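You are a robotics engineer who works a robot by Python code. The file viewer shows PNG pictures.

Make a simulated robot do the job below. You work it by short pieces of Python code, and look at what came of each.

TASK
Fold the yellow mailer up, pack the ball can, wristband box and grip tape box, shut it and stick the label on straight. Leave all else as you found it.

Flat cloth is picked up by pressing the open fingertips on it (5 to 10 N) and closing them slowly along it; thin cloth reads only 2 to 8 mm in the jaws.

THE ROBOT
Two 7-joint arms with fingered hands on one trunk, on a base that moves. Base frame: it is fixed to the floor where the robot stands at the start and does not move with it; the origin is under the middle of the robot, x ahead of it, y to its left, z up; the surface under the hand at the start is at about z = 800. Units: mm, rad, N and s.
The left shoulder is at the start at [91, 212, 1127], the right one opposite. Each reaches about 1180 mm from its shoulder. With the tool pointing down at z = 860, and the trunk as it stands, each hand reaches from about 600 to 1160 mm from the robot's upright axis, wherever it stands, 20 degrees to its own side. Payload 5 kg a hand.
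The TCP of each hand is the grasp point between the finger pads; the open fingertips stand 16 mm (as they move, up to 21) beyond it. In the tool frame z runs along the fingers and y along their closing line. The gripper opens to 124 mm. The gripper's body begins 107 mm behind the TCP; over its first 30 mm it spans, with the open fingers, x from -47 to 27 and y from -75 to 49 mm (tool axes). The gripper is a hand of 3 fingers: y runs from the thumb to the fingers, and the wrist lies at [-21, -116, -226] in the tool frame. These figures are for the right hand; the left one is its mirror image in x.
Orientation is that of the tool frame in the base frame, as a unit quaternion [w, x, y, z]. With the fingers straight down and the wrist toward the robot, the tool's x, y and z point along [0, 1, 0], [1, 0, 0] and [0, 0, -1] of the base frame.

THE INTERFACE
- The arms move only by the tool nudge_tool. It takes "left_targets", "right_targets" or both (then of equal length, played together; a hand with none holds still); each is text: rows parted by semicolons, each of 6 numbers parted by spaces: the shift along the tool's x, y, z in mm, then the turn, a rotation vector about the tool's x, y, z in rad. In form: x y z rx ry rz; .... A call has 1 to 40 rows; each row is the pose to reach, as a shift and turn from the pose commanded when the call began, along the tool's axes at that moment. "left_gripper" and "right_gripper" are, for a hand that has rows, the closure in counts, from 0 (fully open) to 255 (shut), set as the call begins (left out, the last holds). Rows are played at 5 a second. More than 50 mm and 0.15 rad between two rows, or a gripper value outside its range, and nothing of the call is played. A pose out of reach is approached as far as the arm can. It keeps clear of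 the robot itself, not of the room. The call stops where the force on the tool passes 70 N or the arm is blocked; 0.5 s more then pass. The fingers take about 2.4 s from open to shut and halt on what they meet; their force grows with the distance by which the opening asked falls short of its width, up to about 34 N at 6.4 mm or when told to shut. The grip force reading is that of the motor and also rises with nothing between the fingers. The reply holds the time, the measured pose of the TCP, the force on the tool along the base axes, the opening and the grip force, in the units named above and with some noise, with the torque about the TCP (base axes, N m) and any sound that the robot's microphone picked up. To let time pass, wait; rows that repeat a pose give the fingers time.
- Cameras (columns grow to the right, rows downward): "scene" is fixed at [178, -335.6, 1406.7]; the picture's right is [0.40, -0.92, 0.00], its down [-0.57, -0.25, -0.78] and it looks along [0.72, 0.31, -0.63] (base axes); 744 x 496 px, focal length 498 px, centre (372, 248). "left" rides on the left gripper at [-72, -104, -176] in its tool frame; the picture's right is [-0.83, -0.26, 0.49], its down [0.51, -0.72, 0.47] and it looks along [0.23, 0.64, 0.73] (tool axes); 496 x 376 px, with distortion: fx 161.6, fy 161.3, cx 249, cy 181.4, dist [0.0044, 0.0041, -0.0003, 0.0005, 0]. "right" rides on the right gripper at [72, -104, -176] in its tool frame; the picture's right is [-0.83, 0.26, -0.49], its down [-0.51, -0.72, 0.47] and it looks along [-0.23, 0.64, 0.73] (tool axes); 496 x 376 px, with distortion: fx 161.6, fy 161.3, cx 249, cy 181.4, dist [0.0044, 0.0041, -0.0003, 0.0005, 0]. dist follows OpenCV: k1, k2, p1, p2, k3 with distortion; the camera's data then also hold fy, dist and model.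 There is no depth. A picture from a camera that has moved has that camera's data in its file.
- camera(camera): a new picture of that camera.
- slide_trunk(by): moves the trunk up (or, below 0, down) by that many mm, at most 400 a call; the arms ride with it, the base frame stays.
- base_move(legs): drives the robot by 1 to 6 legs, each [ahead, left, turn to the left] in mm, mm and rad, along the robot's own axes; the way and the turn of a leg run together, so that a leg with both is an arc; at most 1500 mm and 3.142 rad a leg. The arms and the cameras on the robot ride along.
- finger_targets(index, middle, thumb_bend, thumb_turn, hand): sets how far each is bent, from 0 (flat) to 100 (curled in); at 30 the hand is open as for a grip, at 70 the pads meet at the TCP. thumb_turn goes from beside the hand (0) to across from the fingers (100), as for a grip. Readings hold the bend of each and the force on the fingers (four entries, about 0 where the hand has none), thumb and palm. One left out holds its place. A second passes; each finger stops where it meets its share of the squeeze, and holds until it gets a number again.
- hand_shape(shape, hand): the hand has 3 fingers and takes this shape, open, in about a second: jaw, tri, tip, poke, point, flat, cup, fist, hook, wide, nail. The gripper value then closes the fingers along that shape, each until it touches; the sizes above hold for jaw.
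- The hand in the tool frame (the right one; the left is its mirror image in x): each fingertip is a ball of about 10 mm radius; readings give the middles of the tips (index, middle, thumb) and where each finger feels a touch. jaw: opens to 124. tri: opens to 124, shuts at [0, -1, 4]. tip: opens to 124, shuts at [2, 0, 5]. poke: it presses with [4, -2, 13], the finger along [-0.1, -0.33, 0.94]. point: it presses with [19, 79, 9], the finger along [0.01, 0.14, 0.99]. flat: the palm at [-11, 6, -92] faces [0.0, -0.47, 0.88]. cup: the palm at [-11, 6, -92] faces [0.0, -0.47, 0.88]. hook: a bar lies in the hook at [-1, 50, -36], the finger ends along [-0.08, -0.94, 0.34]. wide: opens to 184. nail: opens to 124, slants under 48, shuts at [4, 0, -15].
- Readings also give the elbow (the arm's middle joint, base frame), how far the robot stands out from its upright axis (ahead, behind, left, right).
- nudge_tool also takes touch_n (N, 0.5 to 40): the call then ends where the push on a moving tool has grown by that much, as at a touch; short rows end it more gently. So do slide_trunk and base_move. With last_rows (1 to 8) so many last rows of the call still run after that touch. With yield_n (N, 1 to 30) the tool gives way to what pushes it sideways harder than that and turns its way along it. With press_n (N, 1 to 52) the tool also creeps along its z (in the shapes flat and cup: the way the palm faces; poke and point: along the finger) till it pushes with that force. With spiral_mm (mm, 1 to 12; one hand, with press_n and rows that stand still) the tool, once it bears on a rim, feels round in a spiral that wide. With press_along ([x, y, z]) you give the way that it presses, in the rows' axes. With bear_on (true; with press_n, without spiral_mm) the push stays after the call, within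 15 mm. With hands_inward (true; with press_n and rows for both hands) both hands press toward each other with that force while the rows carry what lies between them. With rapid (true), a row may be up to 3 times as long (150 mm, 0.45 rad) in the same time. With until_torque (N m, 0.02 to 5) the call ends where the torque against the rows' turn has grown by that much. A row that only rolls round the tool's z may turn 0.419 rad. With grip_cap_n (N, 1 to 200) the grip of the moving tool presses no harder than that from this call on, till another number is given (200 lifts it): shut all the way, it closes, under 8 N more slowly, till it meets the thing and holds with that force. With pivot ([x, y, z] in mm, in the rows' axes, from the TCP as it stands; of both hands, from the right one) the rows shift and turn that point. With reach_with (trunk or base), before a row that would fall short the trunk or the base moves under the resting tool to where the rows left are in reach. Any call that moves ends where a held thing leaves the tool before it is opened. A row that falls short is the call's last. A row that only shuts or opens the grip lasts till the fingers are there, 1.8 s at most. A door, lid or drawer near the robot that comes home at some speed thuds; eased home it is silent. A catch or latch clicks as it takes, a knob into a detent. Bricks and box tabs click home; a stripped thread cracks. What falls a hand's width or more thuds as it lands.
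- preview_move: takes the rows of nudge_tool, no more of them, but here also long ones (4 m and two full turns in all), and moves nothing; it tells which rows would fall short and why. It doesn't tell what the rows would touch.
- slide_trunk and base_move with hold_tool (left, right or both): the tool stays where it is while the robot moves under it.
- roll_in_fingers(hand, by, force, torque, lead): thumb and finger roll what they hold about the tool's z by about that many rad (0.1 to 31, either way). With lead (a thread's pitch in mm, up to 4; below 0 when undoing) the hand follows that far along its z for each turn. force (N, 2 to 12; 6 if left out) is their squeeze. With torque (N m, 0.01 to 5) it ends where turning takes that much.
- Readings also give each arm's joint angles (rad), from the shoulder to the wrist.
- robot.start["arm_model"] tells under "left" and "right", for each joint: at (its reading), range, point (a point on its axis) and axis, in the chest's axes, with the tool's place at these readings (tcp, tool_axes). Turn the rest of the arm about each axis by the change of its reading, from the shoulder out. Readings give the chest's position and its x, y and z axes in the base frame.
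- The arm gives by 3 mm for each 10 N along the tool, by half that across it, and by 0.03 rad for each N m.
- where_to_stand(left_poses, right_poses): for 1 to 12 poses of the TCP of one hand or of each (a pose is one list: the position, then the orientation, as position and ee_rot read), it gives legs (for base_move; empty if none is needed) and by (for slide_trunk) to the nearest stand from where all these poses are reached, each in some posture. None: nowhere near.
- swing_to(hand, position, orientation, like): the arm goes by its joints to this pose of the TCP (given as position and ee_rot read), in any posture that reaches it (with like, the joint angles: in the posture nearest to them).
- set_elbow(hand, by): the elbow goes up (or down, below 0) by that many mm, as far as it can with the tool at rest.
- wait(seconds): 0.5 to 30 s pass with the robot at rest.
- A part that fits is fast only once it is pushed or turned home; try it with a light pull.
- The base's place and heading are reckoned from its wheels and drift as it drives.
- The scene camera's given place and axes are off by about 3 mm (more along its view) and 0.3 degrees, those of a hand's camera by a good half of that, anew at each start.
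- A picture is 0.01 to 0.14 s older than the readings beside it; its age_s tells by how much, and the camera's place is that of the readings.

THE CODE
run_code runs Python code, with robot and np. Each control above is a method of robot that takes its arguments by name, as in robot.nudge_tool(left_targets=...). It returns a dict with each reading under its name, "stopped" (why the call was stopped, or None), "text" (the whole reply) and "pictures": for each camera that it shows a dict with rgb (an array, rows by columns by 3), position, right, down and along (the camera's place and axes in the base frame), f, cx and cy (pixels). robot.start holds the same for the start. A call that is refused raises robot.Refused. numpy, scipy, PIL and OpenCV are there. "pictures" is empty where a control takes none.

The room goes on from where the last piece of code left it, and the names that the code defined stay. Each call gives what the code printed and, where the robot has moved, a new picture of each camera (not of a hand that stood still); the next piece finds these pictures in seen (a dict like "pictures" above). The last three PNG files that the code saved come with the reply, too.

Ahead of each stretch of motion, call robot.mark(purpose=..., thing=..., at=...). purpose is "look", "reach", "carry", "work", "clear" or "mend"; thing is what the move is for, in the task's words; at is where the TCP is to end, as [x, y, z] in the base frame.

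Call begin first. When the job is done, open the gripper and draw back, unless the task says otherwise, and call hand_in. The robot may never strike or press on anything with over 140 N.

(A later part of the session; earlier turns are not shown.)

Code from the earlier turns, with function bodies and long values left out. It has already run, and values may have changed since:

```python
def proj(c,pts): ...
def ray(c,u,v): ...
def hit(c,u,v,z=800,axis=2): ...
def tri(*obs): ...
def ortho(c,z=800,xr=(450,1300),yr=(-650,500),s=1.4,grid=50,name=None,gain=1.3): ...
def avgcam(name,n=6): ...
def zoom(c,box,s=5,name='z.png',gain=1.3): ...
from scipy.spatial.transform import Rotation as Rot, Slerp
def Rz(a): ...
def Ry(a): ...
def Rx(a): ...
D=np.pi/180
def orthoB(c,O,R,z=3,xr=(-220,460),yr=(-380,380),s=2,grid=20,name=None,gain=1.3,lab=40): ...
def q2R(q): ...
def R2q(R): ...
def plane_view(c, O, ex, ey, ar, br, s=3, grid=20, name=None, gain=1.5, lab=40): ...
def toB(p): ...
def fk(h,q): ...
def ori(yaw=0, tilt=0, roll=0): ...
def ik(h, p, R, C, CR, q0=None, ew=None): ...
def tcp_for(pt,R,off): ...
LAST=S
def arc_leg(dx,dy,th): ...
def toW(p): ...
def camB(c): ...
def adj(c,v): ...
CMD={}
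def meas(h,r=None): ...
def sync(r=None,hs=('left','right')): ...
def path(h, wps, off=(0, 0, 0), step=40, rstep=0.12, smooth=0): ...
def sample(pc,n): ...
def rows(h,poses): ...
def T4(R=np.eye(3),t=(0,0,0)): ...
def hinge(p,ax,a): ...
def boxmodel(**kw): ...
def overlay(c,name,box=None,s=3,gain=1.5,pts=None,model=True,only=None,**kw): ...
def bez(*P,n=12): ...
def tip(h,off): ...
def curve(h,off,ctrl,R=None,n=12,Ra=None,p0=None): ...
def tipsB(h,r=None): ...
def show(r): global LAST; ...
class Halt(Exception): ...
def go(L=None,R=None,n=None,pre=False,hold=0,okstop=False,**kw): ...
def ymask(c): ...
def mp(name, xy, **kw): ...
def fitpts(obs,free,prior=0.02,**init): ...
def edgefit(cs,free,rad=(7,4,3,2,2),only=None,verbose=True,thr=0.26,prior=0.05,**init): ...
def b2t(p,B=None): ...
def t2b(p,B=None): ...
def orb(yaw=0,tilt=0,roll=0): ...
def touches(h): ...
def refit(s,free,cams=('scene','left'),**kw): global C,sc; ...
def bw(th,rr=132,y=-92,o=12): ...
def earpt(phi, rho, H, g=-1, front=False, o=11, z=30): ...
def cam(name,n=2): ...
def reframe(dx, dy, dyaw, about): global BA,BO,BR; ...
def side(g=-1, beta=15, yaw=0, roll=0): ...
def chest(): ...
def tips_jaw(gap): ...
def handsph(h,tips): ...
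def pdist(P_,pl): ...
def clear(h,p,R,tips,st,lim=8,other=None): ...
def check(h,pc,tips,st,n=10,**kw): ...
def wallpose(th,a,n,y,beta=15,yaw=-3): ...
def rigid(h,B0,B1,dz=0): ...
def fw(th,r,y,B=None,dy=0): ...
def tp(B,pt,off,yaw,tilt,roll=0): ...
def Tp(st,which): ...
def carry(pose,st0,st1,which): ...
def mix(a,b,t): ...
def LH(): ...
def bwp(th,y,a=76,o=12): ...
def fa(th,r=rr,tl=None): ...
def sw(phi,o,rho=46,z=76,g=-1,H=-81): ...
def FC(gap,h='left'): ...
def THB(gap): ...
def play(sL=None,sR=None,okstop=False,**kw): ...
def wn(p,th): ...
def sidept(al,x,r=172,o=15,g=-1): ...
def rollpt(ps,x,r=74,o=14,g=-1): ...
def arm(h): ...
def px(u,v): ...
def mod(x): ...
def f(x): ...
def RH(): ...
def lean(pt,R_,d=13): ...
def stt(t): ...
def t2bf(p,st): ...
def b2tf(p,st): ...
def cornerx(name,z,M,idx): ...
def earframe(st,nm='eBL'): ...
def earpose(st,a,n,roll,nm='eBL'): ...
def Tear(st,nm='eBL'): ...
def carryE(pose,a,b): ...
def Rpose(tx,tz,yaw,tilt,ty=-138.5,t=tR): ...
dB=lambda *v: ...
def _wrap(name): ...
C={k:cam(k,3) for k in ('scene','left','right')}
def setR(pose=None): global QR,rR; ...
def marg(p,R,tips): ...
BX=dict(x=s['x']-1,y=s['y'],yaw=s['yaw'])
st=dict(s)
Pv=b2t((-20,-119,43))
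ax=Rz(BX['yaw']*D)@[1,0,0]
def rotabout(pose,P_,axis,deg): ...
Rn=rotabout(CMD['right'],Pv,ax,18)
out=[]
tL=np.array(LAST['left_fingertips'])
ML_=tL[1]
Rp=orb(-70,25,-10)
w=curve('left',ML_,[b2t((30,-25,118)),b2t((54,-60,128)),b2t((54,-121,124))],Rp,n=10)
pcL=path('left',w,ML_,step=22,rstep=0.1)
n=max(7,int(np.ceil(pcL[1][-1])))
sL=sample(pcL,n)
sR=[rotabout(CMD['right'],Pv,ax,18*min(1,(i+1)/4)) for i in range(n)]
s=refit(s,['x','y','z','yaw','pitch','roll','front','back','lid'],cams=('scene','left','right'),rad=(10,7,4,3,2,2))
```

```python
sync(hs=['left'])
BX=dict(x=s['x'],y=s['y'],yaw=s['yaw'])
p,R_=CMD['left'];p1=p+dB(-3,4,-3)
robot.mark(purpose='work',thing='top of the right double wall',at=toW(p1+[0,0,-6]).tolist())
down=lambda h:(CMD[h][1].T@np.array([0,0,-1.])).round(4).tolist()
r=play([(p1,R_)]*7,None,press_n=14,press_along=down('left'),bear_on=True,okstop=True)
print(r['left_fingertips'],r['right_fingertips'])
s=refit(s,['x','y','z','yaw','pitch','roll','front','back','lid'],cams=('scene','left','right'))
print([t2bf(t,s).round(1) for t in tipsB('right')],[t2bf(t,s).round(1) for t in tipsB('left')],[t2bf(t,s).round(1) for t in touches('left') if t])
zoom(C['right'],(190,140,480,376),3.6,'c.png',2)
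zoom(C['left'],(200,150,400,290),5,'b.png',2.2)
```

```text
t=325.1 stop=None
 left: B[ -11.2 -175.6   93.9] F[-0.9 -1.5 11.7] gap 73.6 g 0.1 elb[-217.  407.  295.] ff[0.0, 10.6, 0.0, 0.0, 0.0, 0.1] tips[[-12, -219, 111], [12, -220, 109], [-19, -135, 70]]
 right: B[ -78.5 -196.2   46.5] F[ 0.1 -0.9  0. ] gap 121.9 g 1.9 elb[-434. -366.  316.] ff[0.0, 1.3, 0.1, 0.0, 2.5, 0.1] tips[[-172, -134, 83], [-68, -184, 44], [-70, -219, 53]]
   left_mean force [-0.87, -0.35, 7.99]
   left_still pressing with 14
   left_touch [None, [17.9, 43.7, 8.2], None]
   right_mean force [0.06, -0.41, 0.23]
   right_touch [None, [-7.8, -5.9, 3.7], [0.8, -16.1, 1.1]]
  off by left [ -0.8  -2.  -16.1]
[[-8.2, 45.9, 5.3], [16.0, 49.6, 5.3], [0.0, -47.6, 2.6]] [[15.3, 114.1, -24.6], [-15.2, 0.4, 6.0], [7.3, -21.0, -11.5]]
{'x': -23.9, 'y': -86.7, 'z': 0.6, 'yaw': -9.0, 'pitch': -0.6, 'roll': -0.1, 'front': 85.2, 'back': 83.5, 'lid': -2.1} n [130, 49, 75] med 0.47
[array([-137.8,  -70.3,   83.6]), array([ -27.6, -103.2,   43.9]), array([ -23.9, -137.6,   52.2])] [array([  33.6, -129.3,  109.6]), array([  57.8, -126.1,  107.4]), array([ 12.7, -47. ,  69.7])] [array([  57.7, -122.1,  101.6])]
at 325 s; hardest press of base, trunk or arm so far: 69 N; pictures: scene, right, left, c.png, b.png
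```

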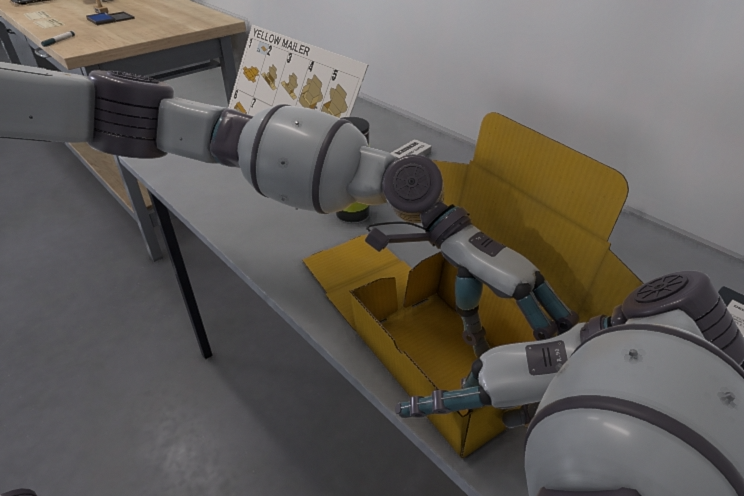

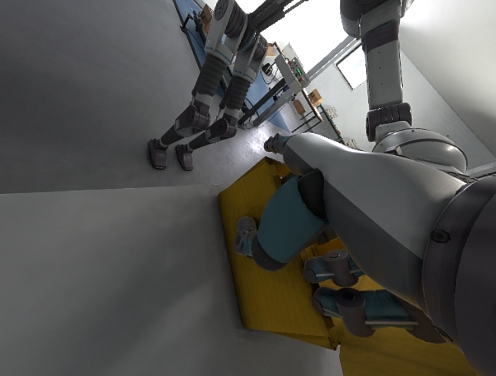

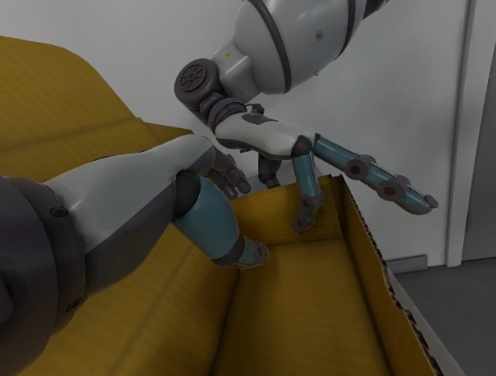

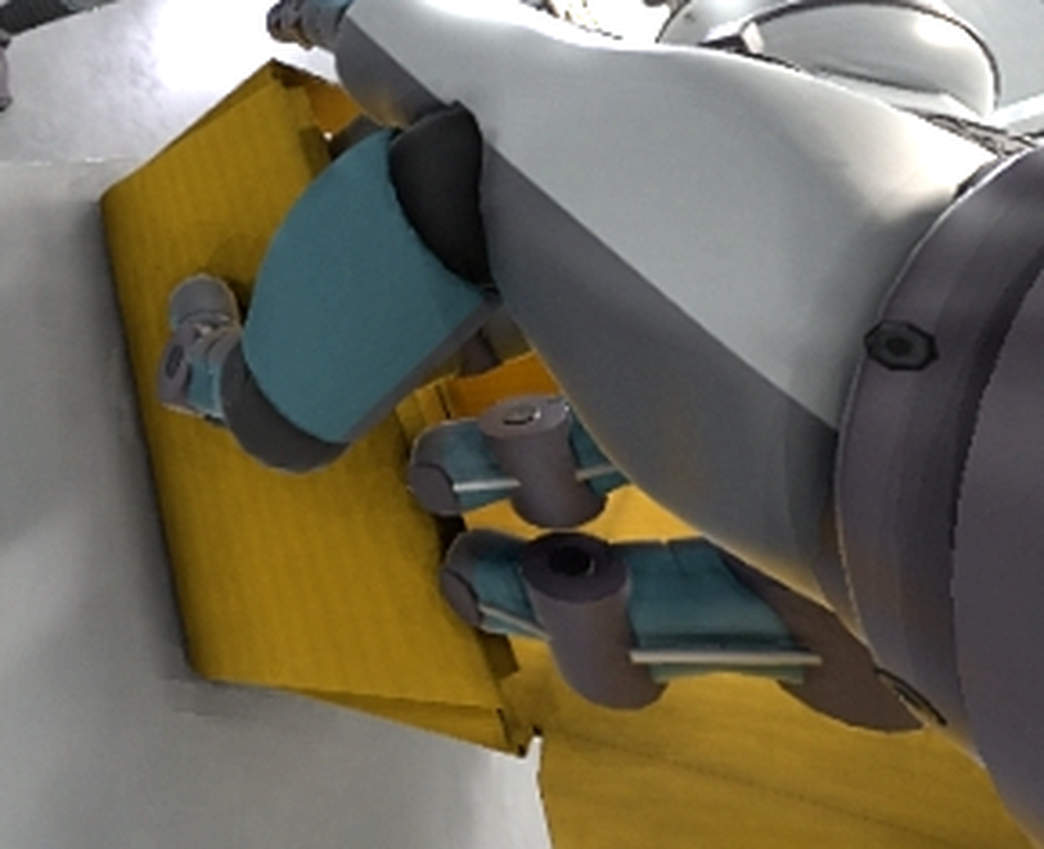

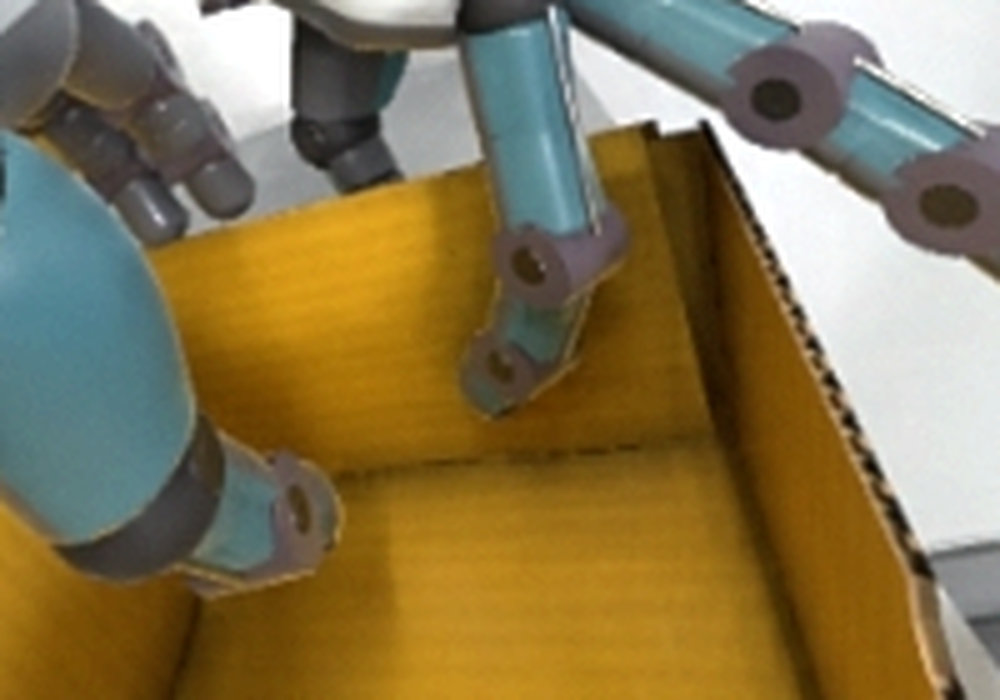

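```python
robot.mark(purpose='work',thing='right inner wall of the mailer',at=toW(CMD['right'][0]).tolist())
r=robot.finger_targets(index=20,middle=74,thumb_bend=76,hand='right');show(r)
print(r['right_fingertips'],r['right_bend'])
s=refit(s,['x','y','z','yaw','pitch','roll','front','back','lid'],cams=('scene','left','right'))
print([t2bf(t,s).round(1) for t in tipsB('right')],[t2bf(t,s).round(1) for t in tipsB('left')])
zoom(C['right'],(190,140,480,376),3.6,'c.png',2)
zoom(C['left'],(200,150,400,290),5,'b.png',2.2)
```

```text
t=326.7 stop=None
 left: B[  -9.5 -171.6   71.7] F[-0.5  1.1 -0.9] gap 72.0 g 0.0 elb[-224.  403.  288.] ff[0.0, 0.0, 0.1, 0.1, 0.1, 0.0] tips[[-10, -216, 88], [13, -213, 84], [-18, -130, 49]]
 right: B[ -77.3 -196.5   47.2] F[1.2 0.7 1.2] gap 79.0 g 2.4 elb[-431. -365.  315.] ff[0.2, 1.4, 0.1, 0.1, 2.2, 0.1] tips[[-146, -145, 58], [-80, -169, 50], [-76, -208, 43]]
   left_mean force [-0.28, -0.79, 3.06]
   left_still pressing with 14
   right_mean force [-0.08, -0.12, 1.06]
   right_touch [None, [-11.4, 15.1, 3.8], [0.6, -3.0, 2.7]]
[[11.5, 85.8, -1.6], [-17.4, 21.8, 4.2], [7.4, -9.1, 0.7]] [23.0, 63.0, 62.0, 99.0]
{'x': -22.0, 'y': -80.2, 'z': -1.9, 'yaw': -7.8, 'pitch': 1.8, 'roll': 1.9, 'front': 81.9, 'back': 83.4, 'lid': 0.7} n [29, 33, 43] med 0.64
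[array([-116. ,  -79.6,   59.3]), array([-47.3, -93.9,  54. ]), array([ -37.6, -132.1,   48.6])] [array([  27.4, -129.6,   95. ]), array([  50.2, -123.7,   91.5]), array([  9.3, -47.6,  53. ])]
at 327 s; hardest press of base, trunk or arm so far: 69 N; pictures: scene, right, left, c.png, b.png
```

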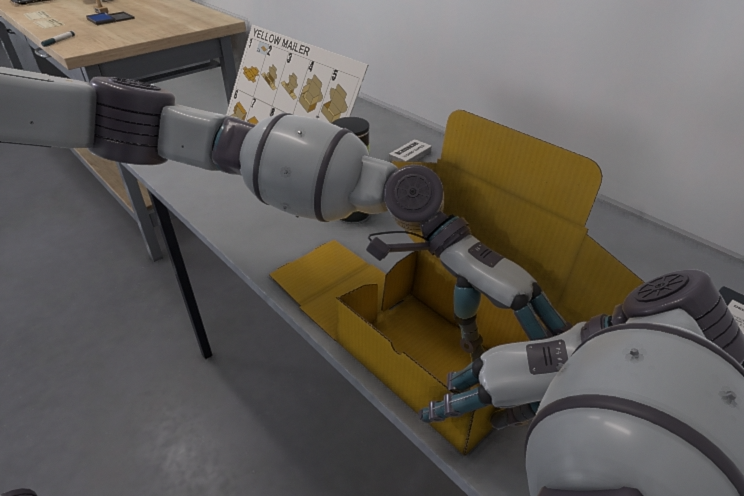

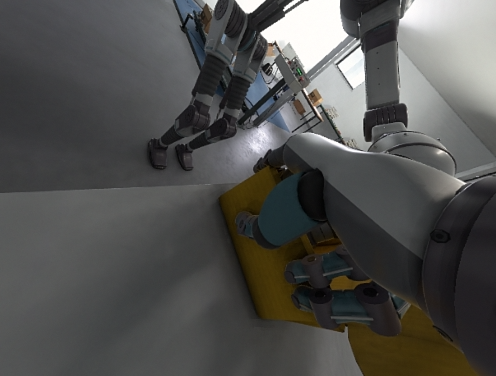

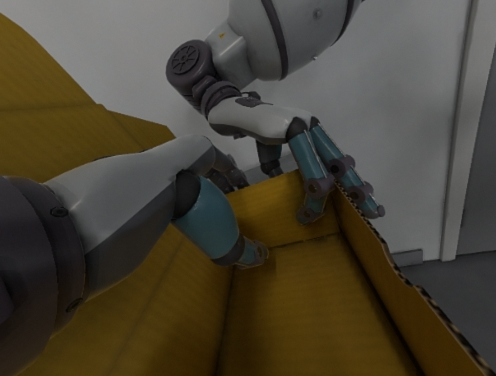

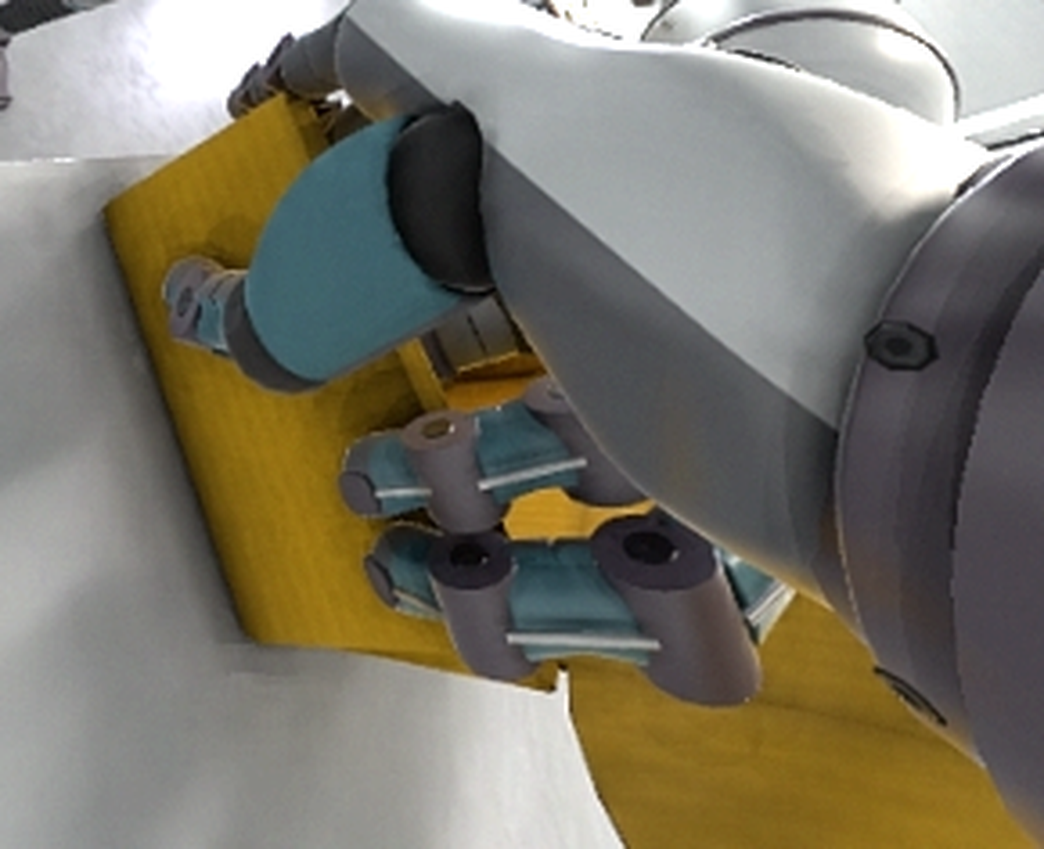

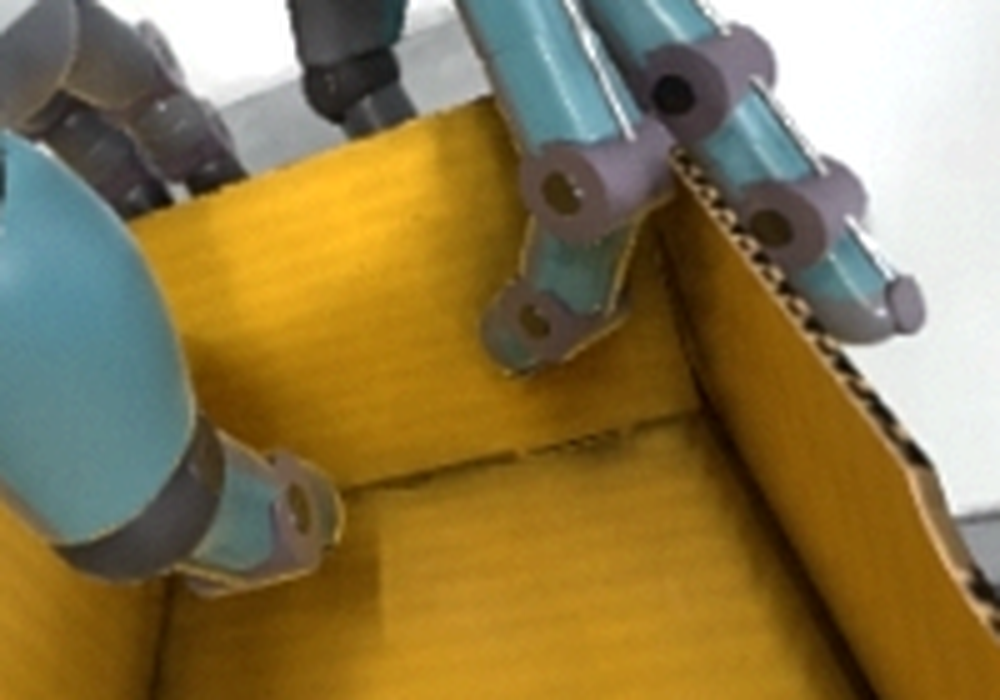

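```python
sync()
C={k:cam(k,3) for k in ('scene','left','right')};sc=C['scene']
p1=hit(sc,337,298,100);p3=hit(sc,465,453,1);p4=hit(sc,338,339,1);print(p1,p3,p4)
yaw=np.degrees(np.arctan2(-(p4-p3)[0],(p4-p3)[1]));c_=p3-Rz(yaw*D)@np.array([-82,-129,0]);print(yaw,c_)
s=edgefit([C[k] for k in C],['x','y','z','yaw','pitch','roll','front','back','lid'],rad=(12,9,6,4,3,2,2),prior=0.05,**{**s,'x':c_[0],'y':c_[1],'yaw':yaw,'z':0,'pitch':0,'roll':0,'front':88,'back':84,'lid':-2,'iR':170})
print([t2bf(t,s).round(1) for t in tipsB('left')],[t2bf(t,s).round(1) for t in tipsB('right')])
overlay(sc,'a.png',(250,80,694,480),2.5,**s)
overlay(C['right'],'c.png',(190,140,480,376),3.6,gain=2,**s)
overlay(C['left'],'b.png',(120,40,440,340),3.2,gain=2,**s)
```

```text
[-117.551826   54.666958  100.      ] [-114.73281855 -195.85704271    1.        ] [-114.49763323   63.4098874     1.        ]
-0.05197393485537585 [-32.6158343  -66.93147931   1.        ]
{'x': -37.4, 'y': -71.3, 'z': 0.5, 'yaw': 0.3, 'pitch': -0.8, 'roll': -0.2, 'front': 87.7, 'back': 83.0, 'lid': -2.1} n [131, 27, 76] med 0.43
[array([  27.8, -144.8,   86.4]), array([  51. , -142.1,   82.1]), array([ 19.8, -59.4,  48.2])] [array([-108.5,  -73.7,   59.1]), array([-42.7, -97.3,  50.2]), array([ -38.7, -136.2,   43. ])]
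at 327 s; hardest press of base, trunk or arm so far: 69 N; pictures: a.png, c.png, b.png
```

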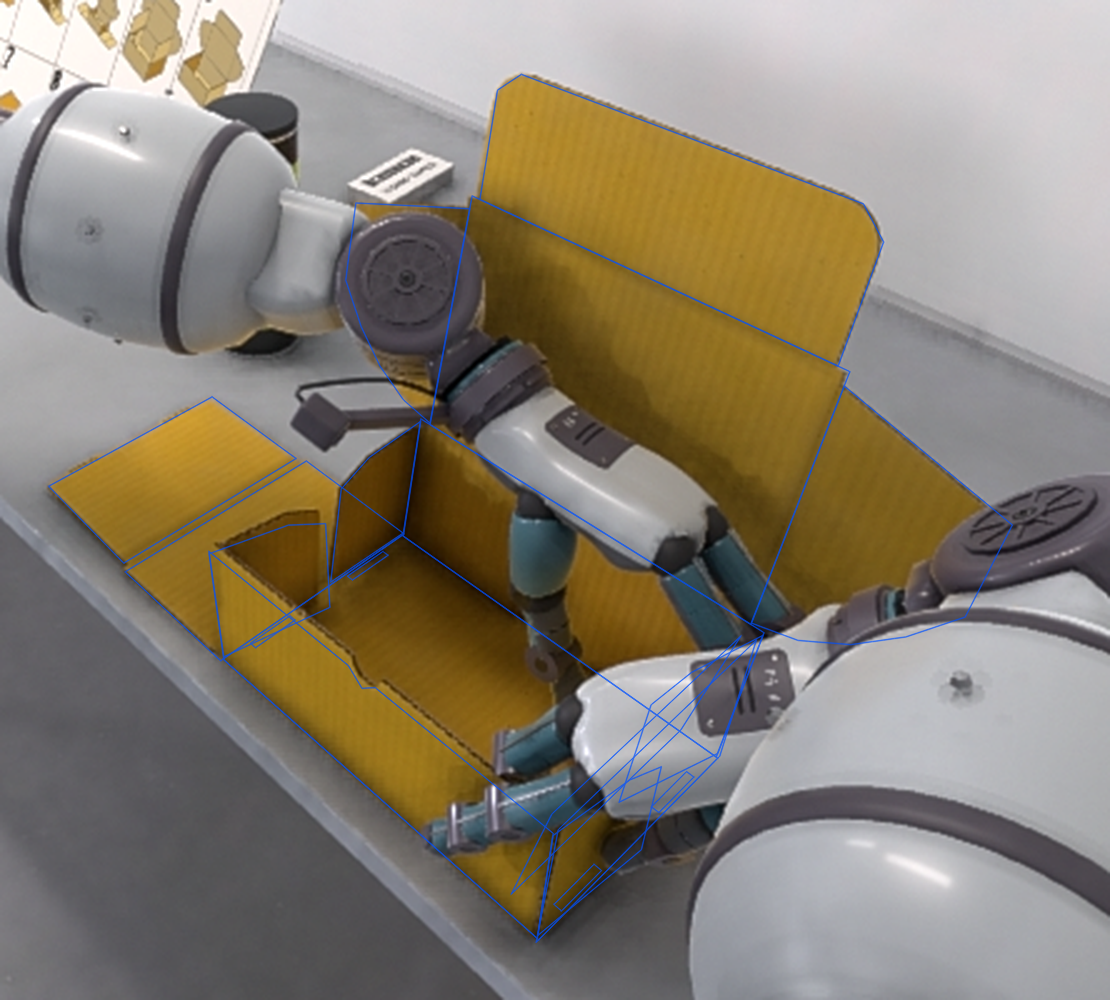

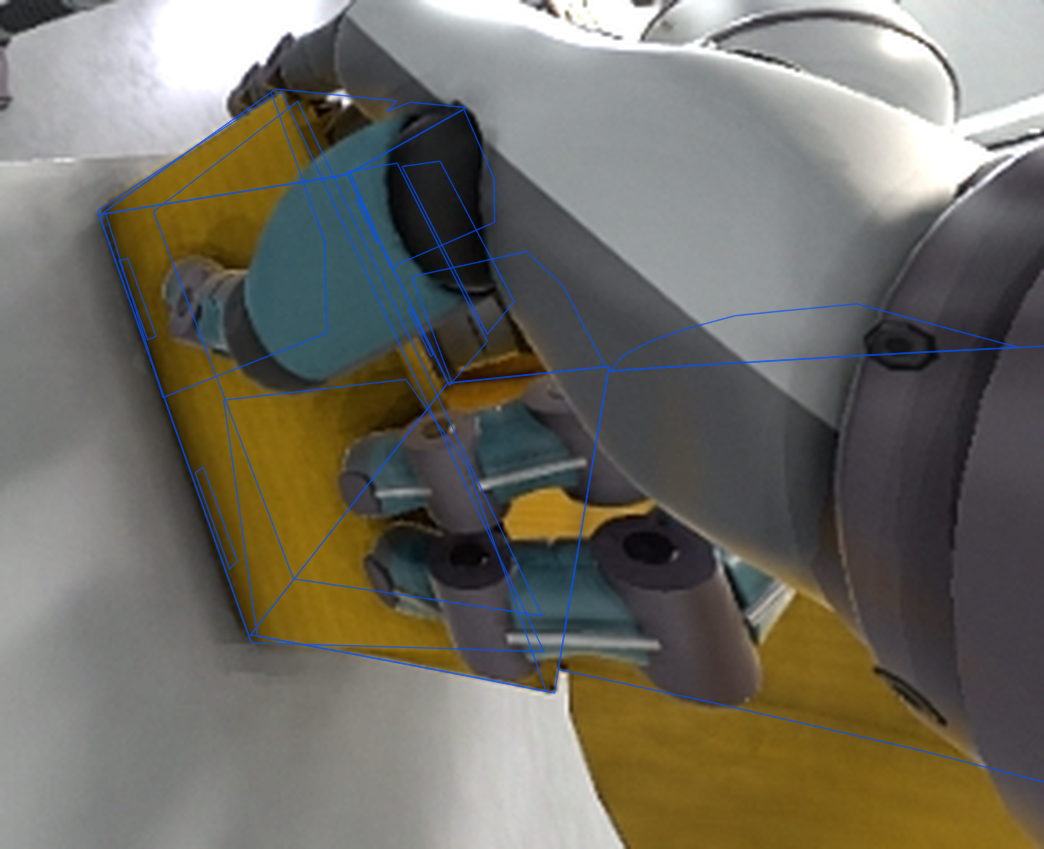

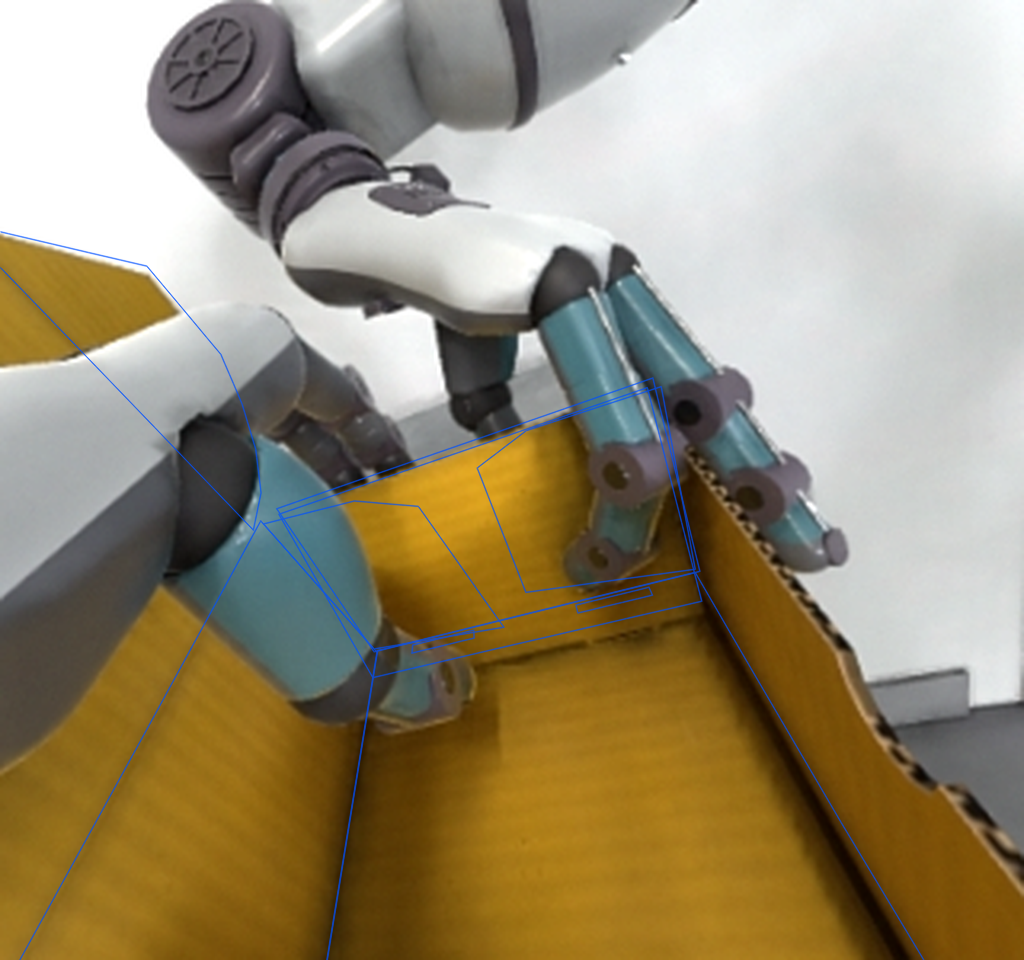

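```python
BX=dict(x=s['x']-0.5,y=s['y'],yaw=s['yaw'])
st=dict(s);print(setR()[10:])
Mst={n:pl for n,pl in boxmodel(**st).items() if not n.startswith('slot') and n not in('sR','iR','eBR','eFR')}
tL=np.array(LAST['left_fingertips'])
out=[]
for yaw in (-90,-85):
  for tilt in (8,14,20):
    for roll in (-4,0,5):
      for x in (36,42):
        R_=orb(yaw,tilt,roll);p=b2t((x,-122,56));t9=tips_jaw(9)*[-1,1,1]
        out.append((min(marg(p,R_,tL),marg(p,R_,t9)),yaw,tilt,roll,x,round(np.linalg.norm(p+R_@[21,-116,-226]-np.array([-684,448,484])))))
out.sort(reverse=True);print(*out[:8],sep='\n')
```

```text
[('th', [-31, -176, 143], 22), ('th', [-27, -171, 116], 23), ('th', [-24, -167, 94], 17), ('th', [-25, -157, 66], 16), ('thT', [-39, -136, 43], 10), ('palm', [-42, -129, 160], 21), ('palm', [-60, -146, 153], 21), ('palm', [-11, -164, 181], 21), ('palm', [-30, -181, 175], 21), ('ring', [13, -205, 201], 38), ('wrist', [41, -252, 253], 62), ('cam', [-30, -293, 184], 20), ('cam', [-14, -266, 197], 12)]
((13.3, 'R:idxM'), -85, 20, 5, 42, 851)
((11.7, 'R:idxM'), -85, 8, 5, 42, 867)
((11.1, 'R:idxM'), -85, 14, 5, 42, 858)
((9.7, 'R:idxM'), -85, 20, 5, 36, 846)
((9.4, 'R:idxK'), -90, 20, 5, 36, 859)
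((8.9, 'lid:wrist'), -90, 8, 5, 42, 876)
((7.9, 'lid:wrist'), -85, 8, 0, 36, 877)
((7.7, 'R:idxM'), -85, 8, 5, 36, 862)
at 327 s; hardest press of base, trunk or arm so far: 69 N; pictures: none, as the robot has not moved
```

```python
R_=orb(-87,15,5);p=b2t((41,-122,55))
robot.mark(purpose='work',thing='right inner wall of the mailer',at=toW(p).tolist())
r=go(L=path('left',[(p,R_)],step=15,rstep=0.08),okstop=True)
r=play([CMD['left']],None,left_gripper=255,grip_cap_n=14,okstop=True)
print(r['left_fingertips'],r['right_fingertips'])
s=refit(s,['x','y','z','yaw','pitch','roll','front','back','lid'],cams=('scene','left','right'),rad=(10,7,4,3,2,2),front=89)
print([t2bf(t,s).round(1) for t in tipsB('right')],[t2bf(t,s).round(1) for t in tipsB('left')])
zoom(C['right'],(190,140,480,376),3.6,'c.png',2)
zoom(C['left'],(200,130,400,290),5,'b.png',2.2)
```

```text
t=328.2 stop=None
 left: B[   3.1 -194.9   55.4] F[ 0.3 -0.3  0. ] gap 72.1 g 0.0 elb[-212.  361.  339.] ff[0.1, 0.0, 0.0, 0.0, 0.0, 0.0] tips[[-2, -241, 62], [22, -239, 64], [1, -150, 40]]
 right: B[ -77.2 -196.    47. ] F[-0.5 -1.4  1.2] gap 81.9 g 1.7 elb[-430. -363.  318.] ff[0.4, 1.4, 0.0, 0.0, 2.1, 0.1] tips[[-148, -142, 62], [-80, -168, 50], [-76, -204, 42]]
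   right_touch [[6.1, 54.5, -47.0], [-11.1, 14.9, 3.0], [0.3, -1.3, 3.5]]
t=331.9 stop=stopped in row 1 (right hand): the held thing left the tool; the commanded pose is now the measured one
 left: B[   1.3 -194.8   56. ] F[-0.9  0.3  0.4] gap 5.8 g 14.1 elb[-212.  361.  339.] ff[5.2, 5.5, 0.0, 0.0, 11.0, 0.0] tips[[-6, -199, 54], [17, -200, 54], [0, -175, 47]]
 right: B[ -77.7 -196.7   48. ] F[ 1.9 -0.8  0.9] gap 77.8 g 2.0 elb[-434. -365.  321.] ff[0.7, 2.3, 0.0, 0.1, 0.3, 0.0] tips[[-150, -143, 63], [-81, -169, 54], [-79, -201, 42]]
   left_mean force [0.04, 0.18, -0.18]
   left_touch [[-8.4, -3.5, 2.3], [16.6, -2.4, 2.6], [-1.3, -14.0, 5.1]]
   right_mean force [-0.16, -0.61, 0.7]
   right_touch [[8.3, 54.0, -48.0], [-10.4, 67.5, -39.9], [-1.7, 3.5, 5.5]]
   stopped in row 1 (right hand) the held thing left the tool; the commanded pose is now the measured one
  off by left [-2.4 -1.7  1. ]
[[-7.5, 3.5, 2.4], [15.3, 5.0, 4.9], [-0.7, -21.8, 3.1]] [[11.5, 90.7, -4.5], [-17.4, 22.7, 1.7], [5.3, -2.9, 4.2]]
{'x': -37.2, 'y': -64.3, 'z': 0.4, 'yaw': -0.5, 'pitch': -0.8, 'roll': -0.3, 'front': 88.2, 'back': 82.0, 'lid': -0.3} n [131, 21, 69] med 0.45
[array([-111.5,  -79.9,   63.3]), array([ -42.5, -105.3,   53.6]), array([ -40.1, -137.4,   41.7])] [array([  33.4, -135.1,   52.4]), array([  56.4, -135.2,   52.1]), array([  38.6, -110.2,   45.8])]
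at 332 s; hardest press of base, trunk or arm so far: 69 N; pictures: scene, left, c.png, b.png
```

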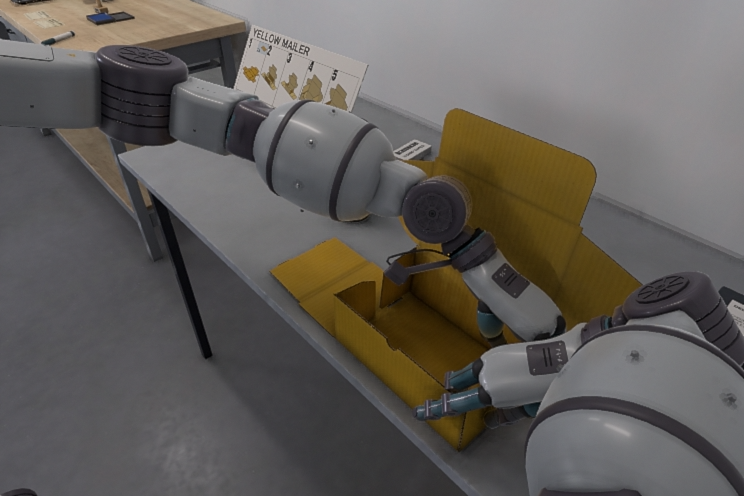

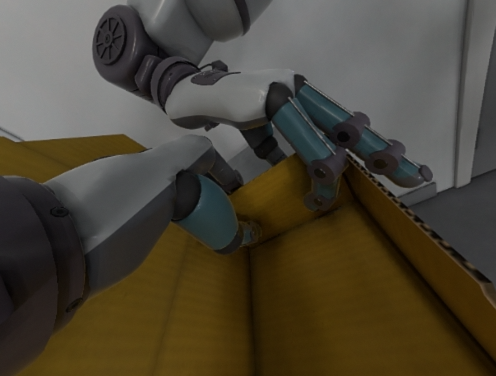

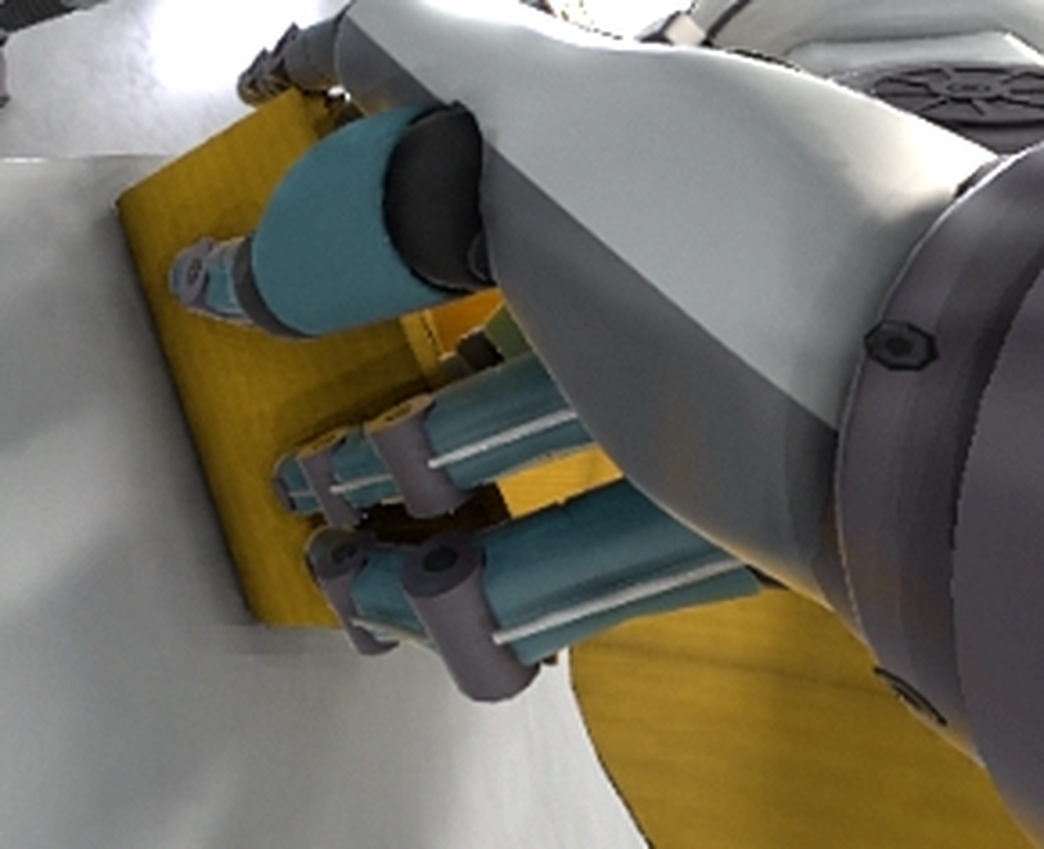

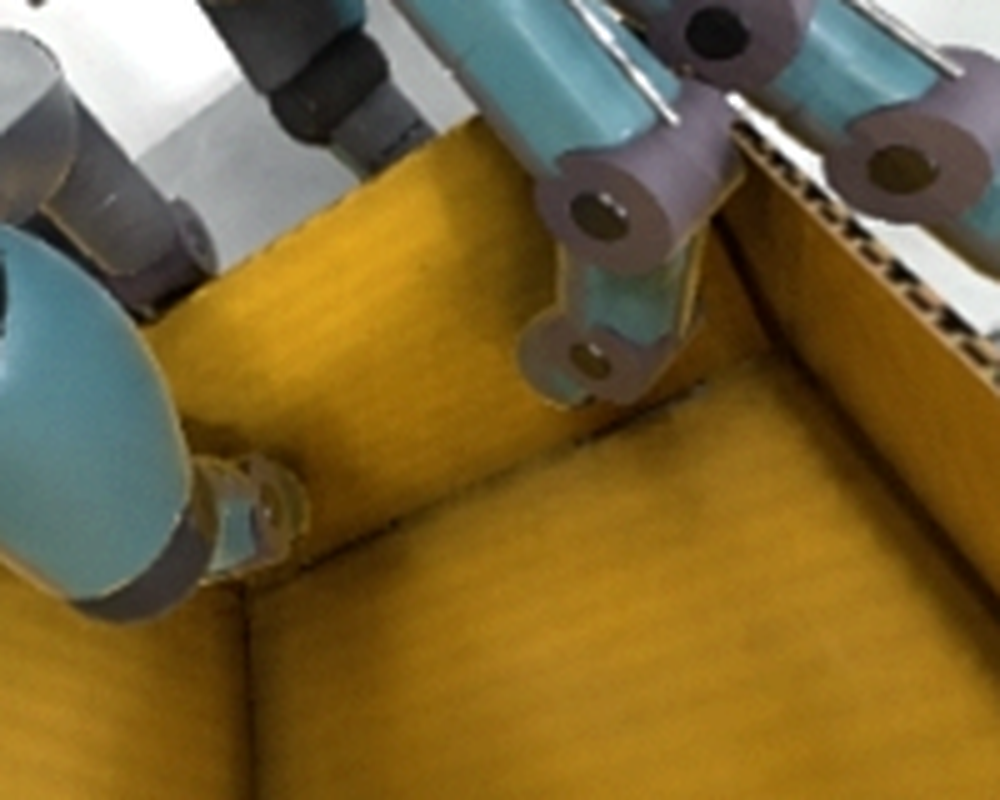

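```python
sync()
BX=dict(x=s['x']-0.5,y=s['y'],yaw=s['yaw'])
st={**s,'iR':180,'sR':90,'front':90}
t0=tips_jaw(0)
for a in [(90,10,0,-30),(90,10,-8,-28),(95,15,-8,-32),(90,5,-10,-30),(100,10,-5,-35)]:
    R_=orb(*a[:3]);p=b2t((a[3],-122,122));print(a,clear('right',p,R_,t0,st,lim=12,other=LH()),clear('right',p-[0,0,12],R_,t0,st,lim=0,other=LH()))
print(t2b(CMD['right'][0]),t2b(CMD['right'][0]-CMD['right'][1][:,2]*70))
```

```text
(90, 10, 0, -30) ['eFR:thT 10', 'sR:thT 3', 'iR:midT 6', 'otherhand:midK -10'] ['eFR:thT -2', 'sR:thT -6', 'iR:midT -3', 'otherhand:midK -11']
(90, 10, -8, -28) ['eFR:thT 10', 'sR:thT 3', 'iR:idxT 5', 'otherhand:midK -7'] ['eFR:thT -2', 'sR:thT -6', 'iR:idxT -3', 'otherhand:midK -9']
(95, 15, -8, -32) ['eFR:thT 9', 'sR:thT 2', 'iR:idxT 6', 'otherhand:mid 0'] ['eFR:thT -3', 'sR:thT -7', 'iR:idxT -3', 'otherhand:midK -1']
(90, 5, -10, -30) ['eFR:thT 11', 'sR:thT 4', 'iR:idxT 4', 'otherhand:midK -5'] ['eFR:thT -1', 'sR:thT -6', 'iR:idxT -3', 'otherhand:midK -6']
(100, 10, -5, -35) ['eFR:thT 10', 'sR:thT 3', 'iR:idxT 5', 'otherhand:mid 4'] ['eFR:thT -2', 'sR:thT -7', 'iR:idxT -4']
[ -38.80735497 -132.74920665   48.        ] [ -43.77358475 -152.05456168  115.10171256]
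at 332 s; hardest press of base, trunk or arm so far: 69 N; pictures: none, as the robot has not moved
```

```python
p,R_=CMD['right'];Rt=orb(100,10,-5);pt=b2t((-36,-122,127))
robot.mark(purpose='reach',thing='top of the right double wall',at=toW(pt).tolist())
r=go(R=path('right',[(p+dB(3,1,25),R_),(p+dB(2,2,78),R_)],step=26),okstop=True)
if r['stopped']: r=go(R=path('right',[(p+dB(2,2,78),R_)],step=26),okstop=True)
r=go(R=path('right',[(pt+[0,0,4],Rt),(pt,Rt)],rstep=0.09),hold=1,right_gripper=255,grip_cap_n=200,okstop=True)
print(r['right_fingertips'],r['right_shape'])
s=refit(s,['x','y','z','yaw','pitch','roll','front','back','lid'],cams=('scene','left','right'),rad=(10,7,4,3,2,2),front=87)
print([t2bf(t,s).round(1) for t in tipsB('right')],[t2bf(t,s).round(1) for t in tipsB('left')])
overlay(C['right'],'c.png',(130,100,420,340),3.6,gain=2,**s)
zoom(C['left'],(200,90,420,290),4.6,'b.png',2.2)
```

```text
t=332.6 stop=stopped in row 2 (right hand): the held thing left the tool; the commanded pose is now the measured one
 left: B[   2.6 -194.3   56. ] F[0.4 0.8 0. ] gap 4.8 g 14.3 elb[-212.  361.  339.] ff[5.3, 4.9, 0.0, 0.0, 11.9, 0.0] tips[[-5, -198, 52], [19, -198, 53], [2, -174, 48]]
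 right: B[ -77.8 -195.8   49. ] F[-0.5 -1.2  2.6] gap 77.1 g 5.9 elb[-431. -363.  320.] ff[6.3, 4.2, 0.1, 0.1, 0.7, 0.1] tips[[-149, -142, 63], [-83, -167, 56], [-79, -200, 44]]
   left_touch [[-6.3, -4.7, 2.1], [15.7, -2.7, 2.6], [-1.5, -15.5, 5.3]]
   right_touch [[7.1, 54.6, -45.7], [-10.5, 68.0, -38.8], [-0.9, 4.0, 5.8]]
   stopped in row 2 (right hand) the held thing left the tool; the commanded pose is now the measured one
  off by right [ -2.1  -1.  -77. ]
t=333.6 stop=stopped in row 3 (right hand): the held thing left the tool; the commanded pose is now the measured one
 left: B[   2.6 -196.5   56.6] F[-0.6  1.5  0.2] gap 4.8 g 14.1 elb[-208.  355.  338.] ff[5.7, 4.9, 0.0, 0.1, 11.7, 0.0] tips[[-4, -202, 53], [19, -200, 54], [2, -176, 48]]
 right: B[ -74.8 -196.1   73.8] F[ 0.4 -1.5 -0.3] gap 77.5 g 0.4 elb[-433. -369.  327.] ff[0.1, 0.0, 0.0, 0.0, 0.7, 0.1] tips[[-147, -142, 89], [-81, -166, 80], [-76, -202, 68]]
   left_touch [[-6.8, -3.7, 1.0], [16.2, -3.3, 3.2], [-1.5, -14.1, 4.8]]
   right_touch [None, None, [-1.1, 4.1, 6.6]]
   stopped in row 3 (right hand) the held thing left the tool; the commanded pose is now the measured one
  off by right [  0.9  -1.4 -52.2]
t=335.8 stop=None
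 left: B[   1.1 -196.1   60.3] F[ 2.4 -2.4  7.1] gap 5.2 g 13.5 elb[-207.  359.  340.] ff[5.2, 11.6, 0.0, 0.0, 14.5, 0.0] tips[[-7, -199, 57], [17, -206, 57], [3, -176, 52]]
 right: B[ -76.3 -184.7  126. ] F[-1.1  4.  -2.7] gap 29.0 g 34.4 elb[-483. -403.  354.] ff[14.4, 21.0, 0.1, 0.0, 23.1, 0.1] tips[[-99, -128, 128], [-65, -160, 125], [-82, -180, 127]]
   left_touch [[-5.7, -4.4, 2.1], [18.6, 3.2, 5.0], [-0.5, -12.8, 5.3]]
   right_touch [[8.6, 56.1, 9.1], [-14.8, 15.1, 4.5], [-0.3, 13.6, 1.1]]
[[13.0, 59.2, 8.0], [-15.4, 21.3, 6.0], [4.8, 5.9, -0.7]] jaw
{'x': -27.1, 'y': -65.6, 'z': -8.1, 'yaw': -5.1, 'pitch': -1.5, 'roll': -7.5, 'front': 90.6, 'back': 90.9, 'lid': -11.0} n [32, 11, 51] med 0.55
[array([-62.8, -85.8, 127.5]), array([ -25.6, -114.2,  120.1]), array([ -41.1, -135.3,  119.9])] [array([  33.8, -138.1,   46.5]), array([  57.8, -142.3,   44.9]), array([  41.3, -113.6,   45. ])]
at 336 s; hardest press of base, trunk or arm so far: 69 N; pictures: scene, right, left, c.png, b.png
```

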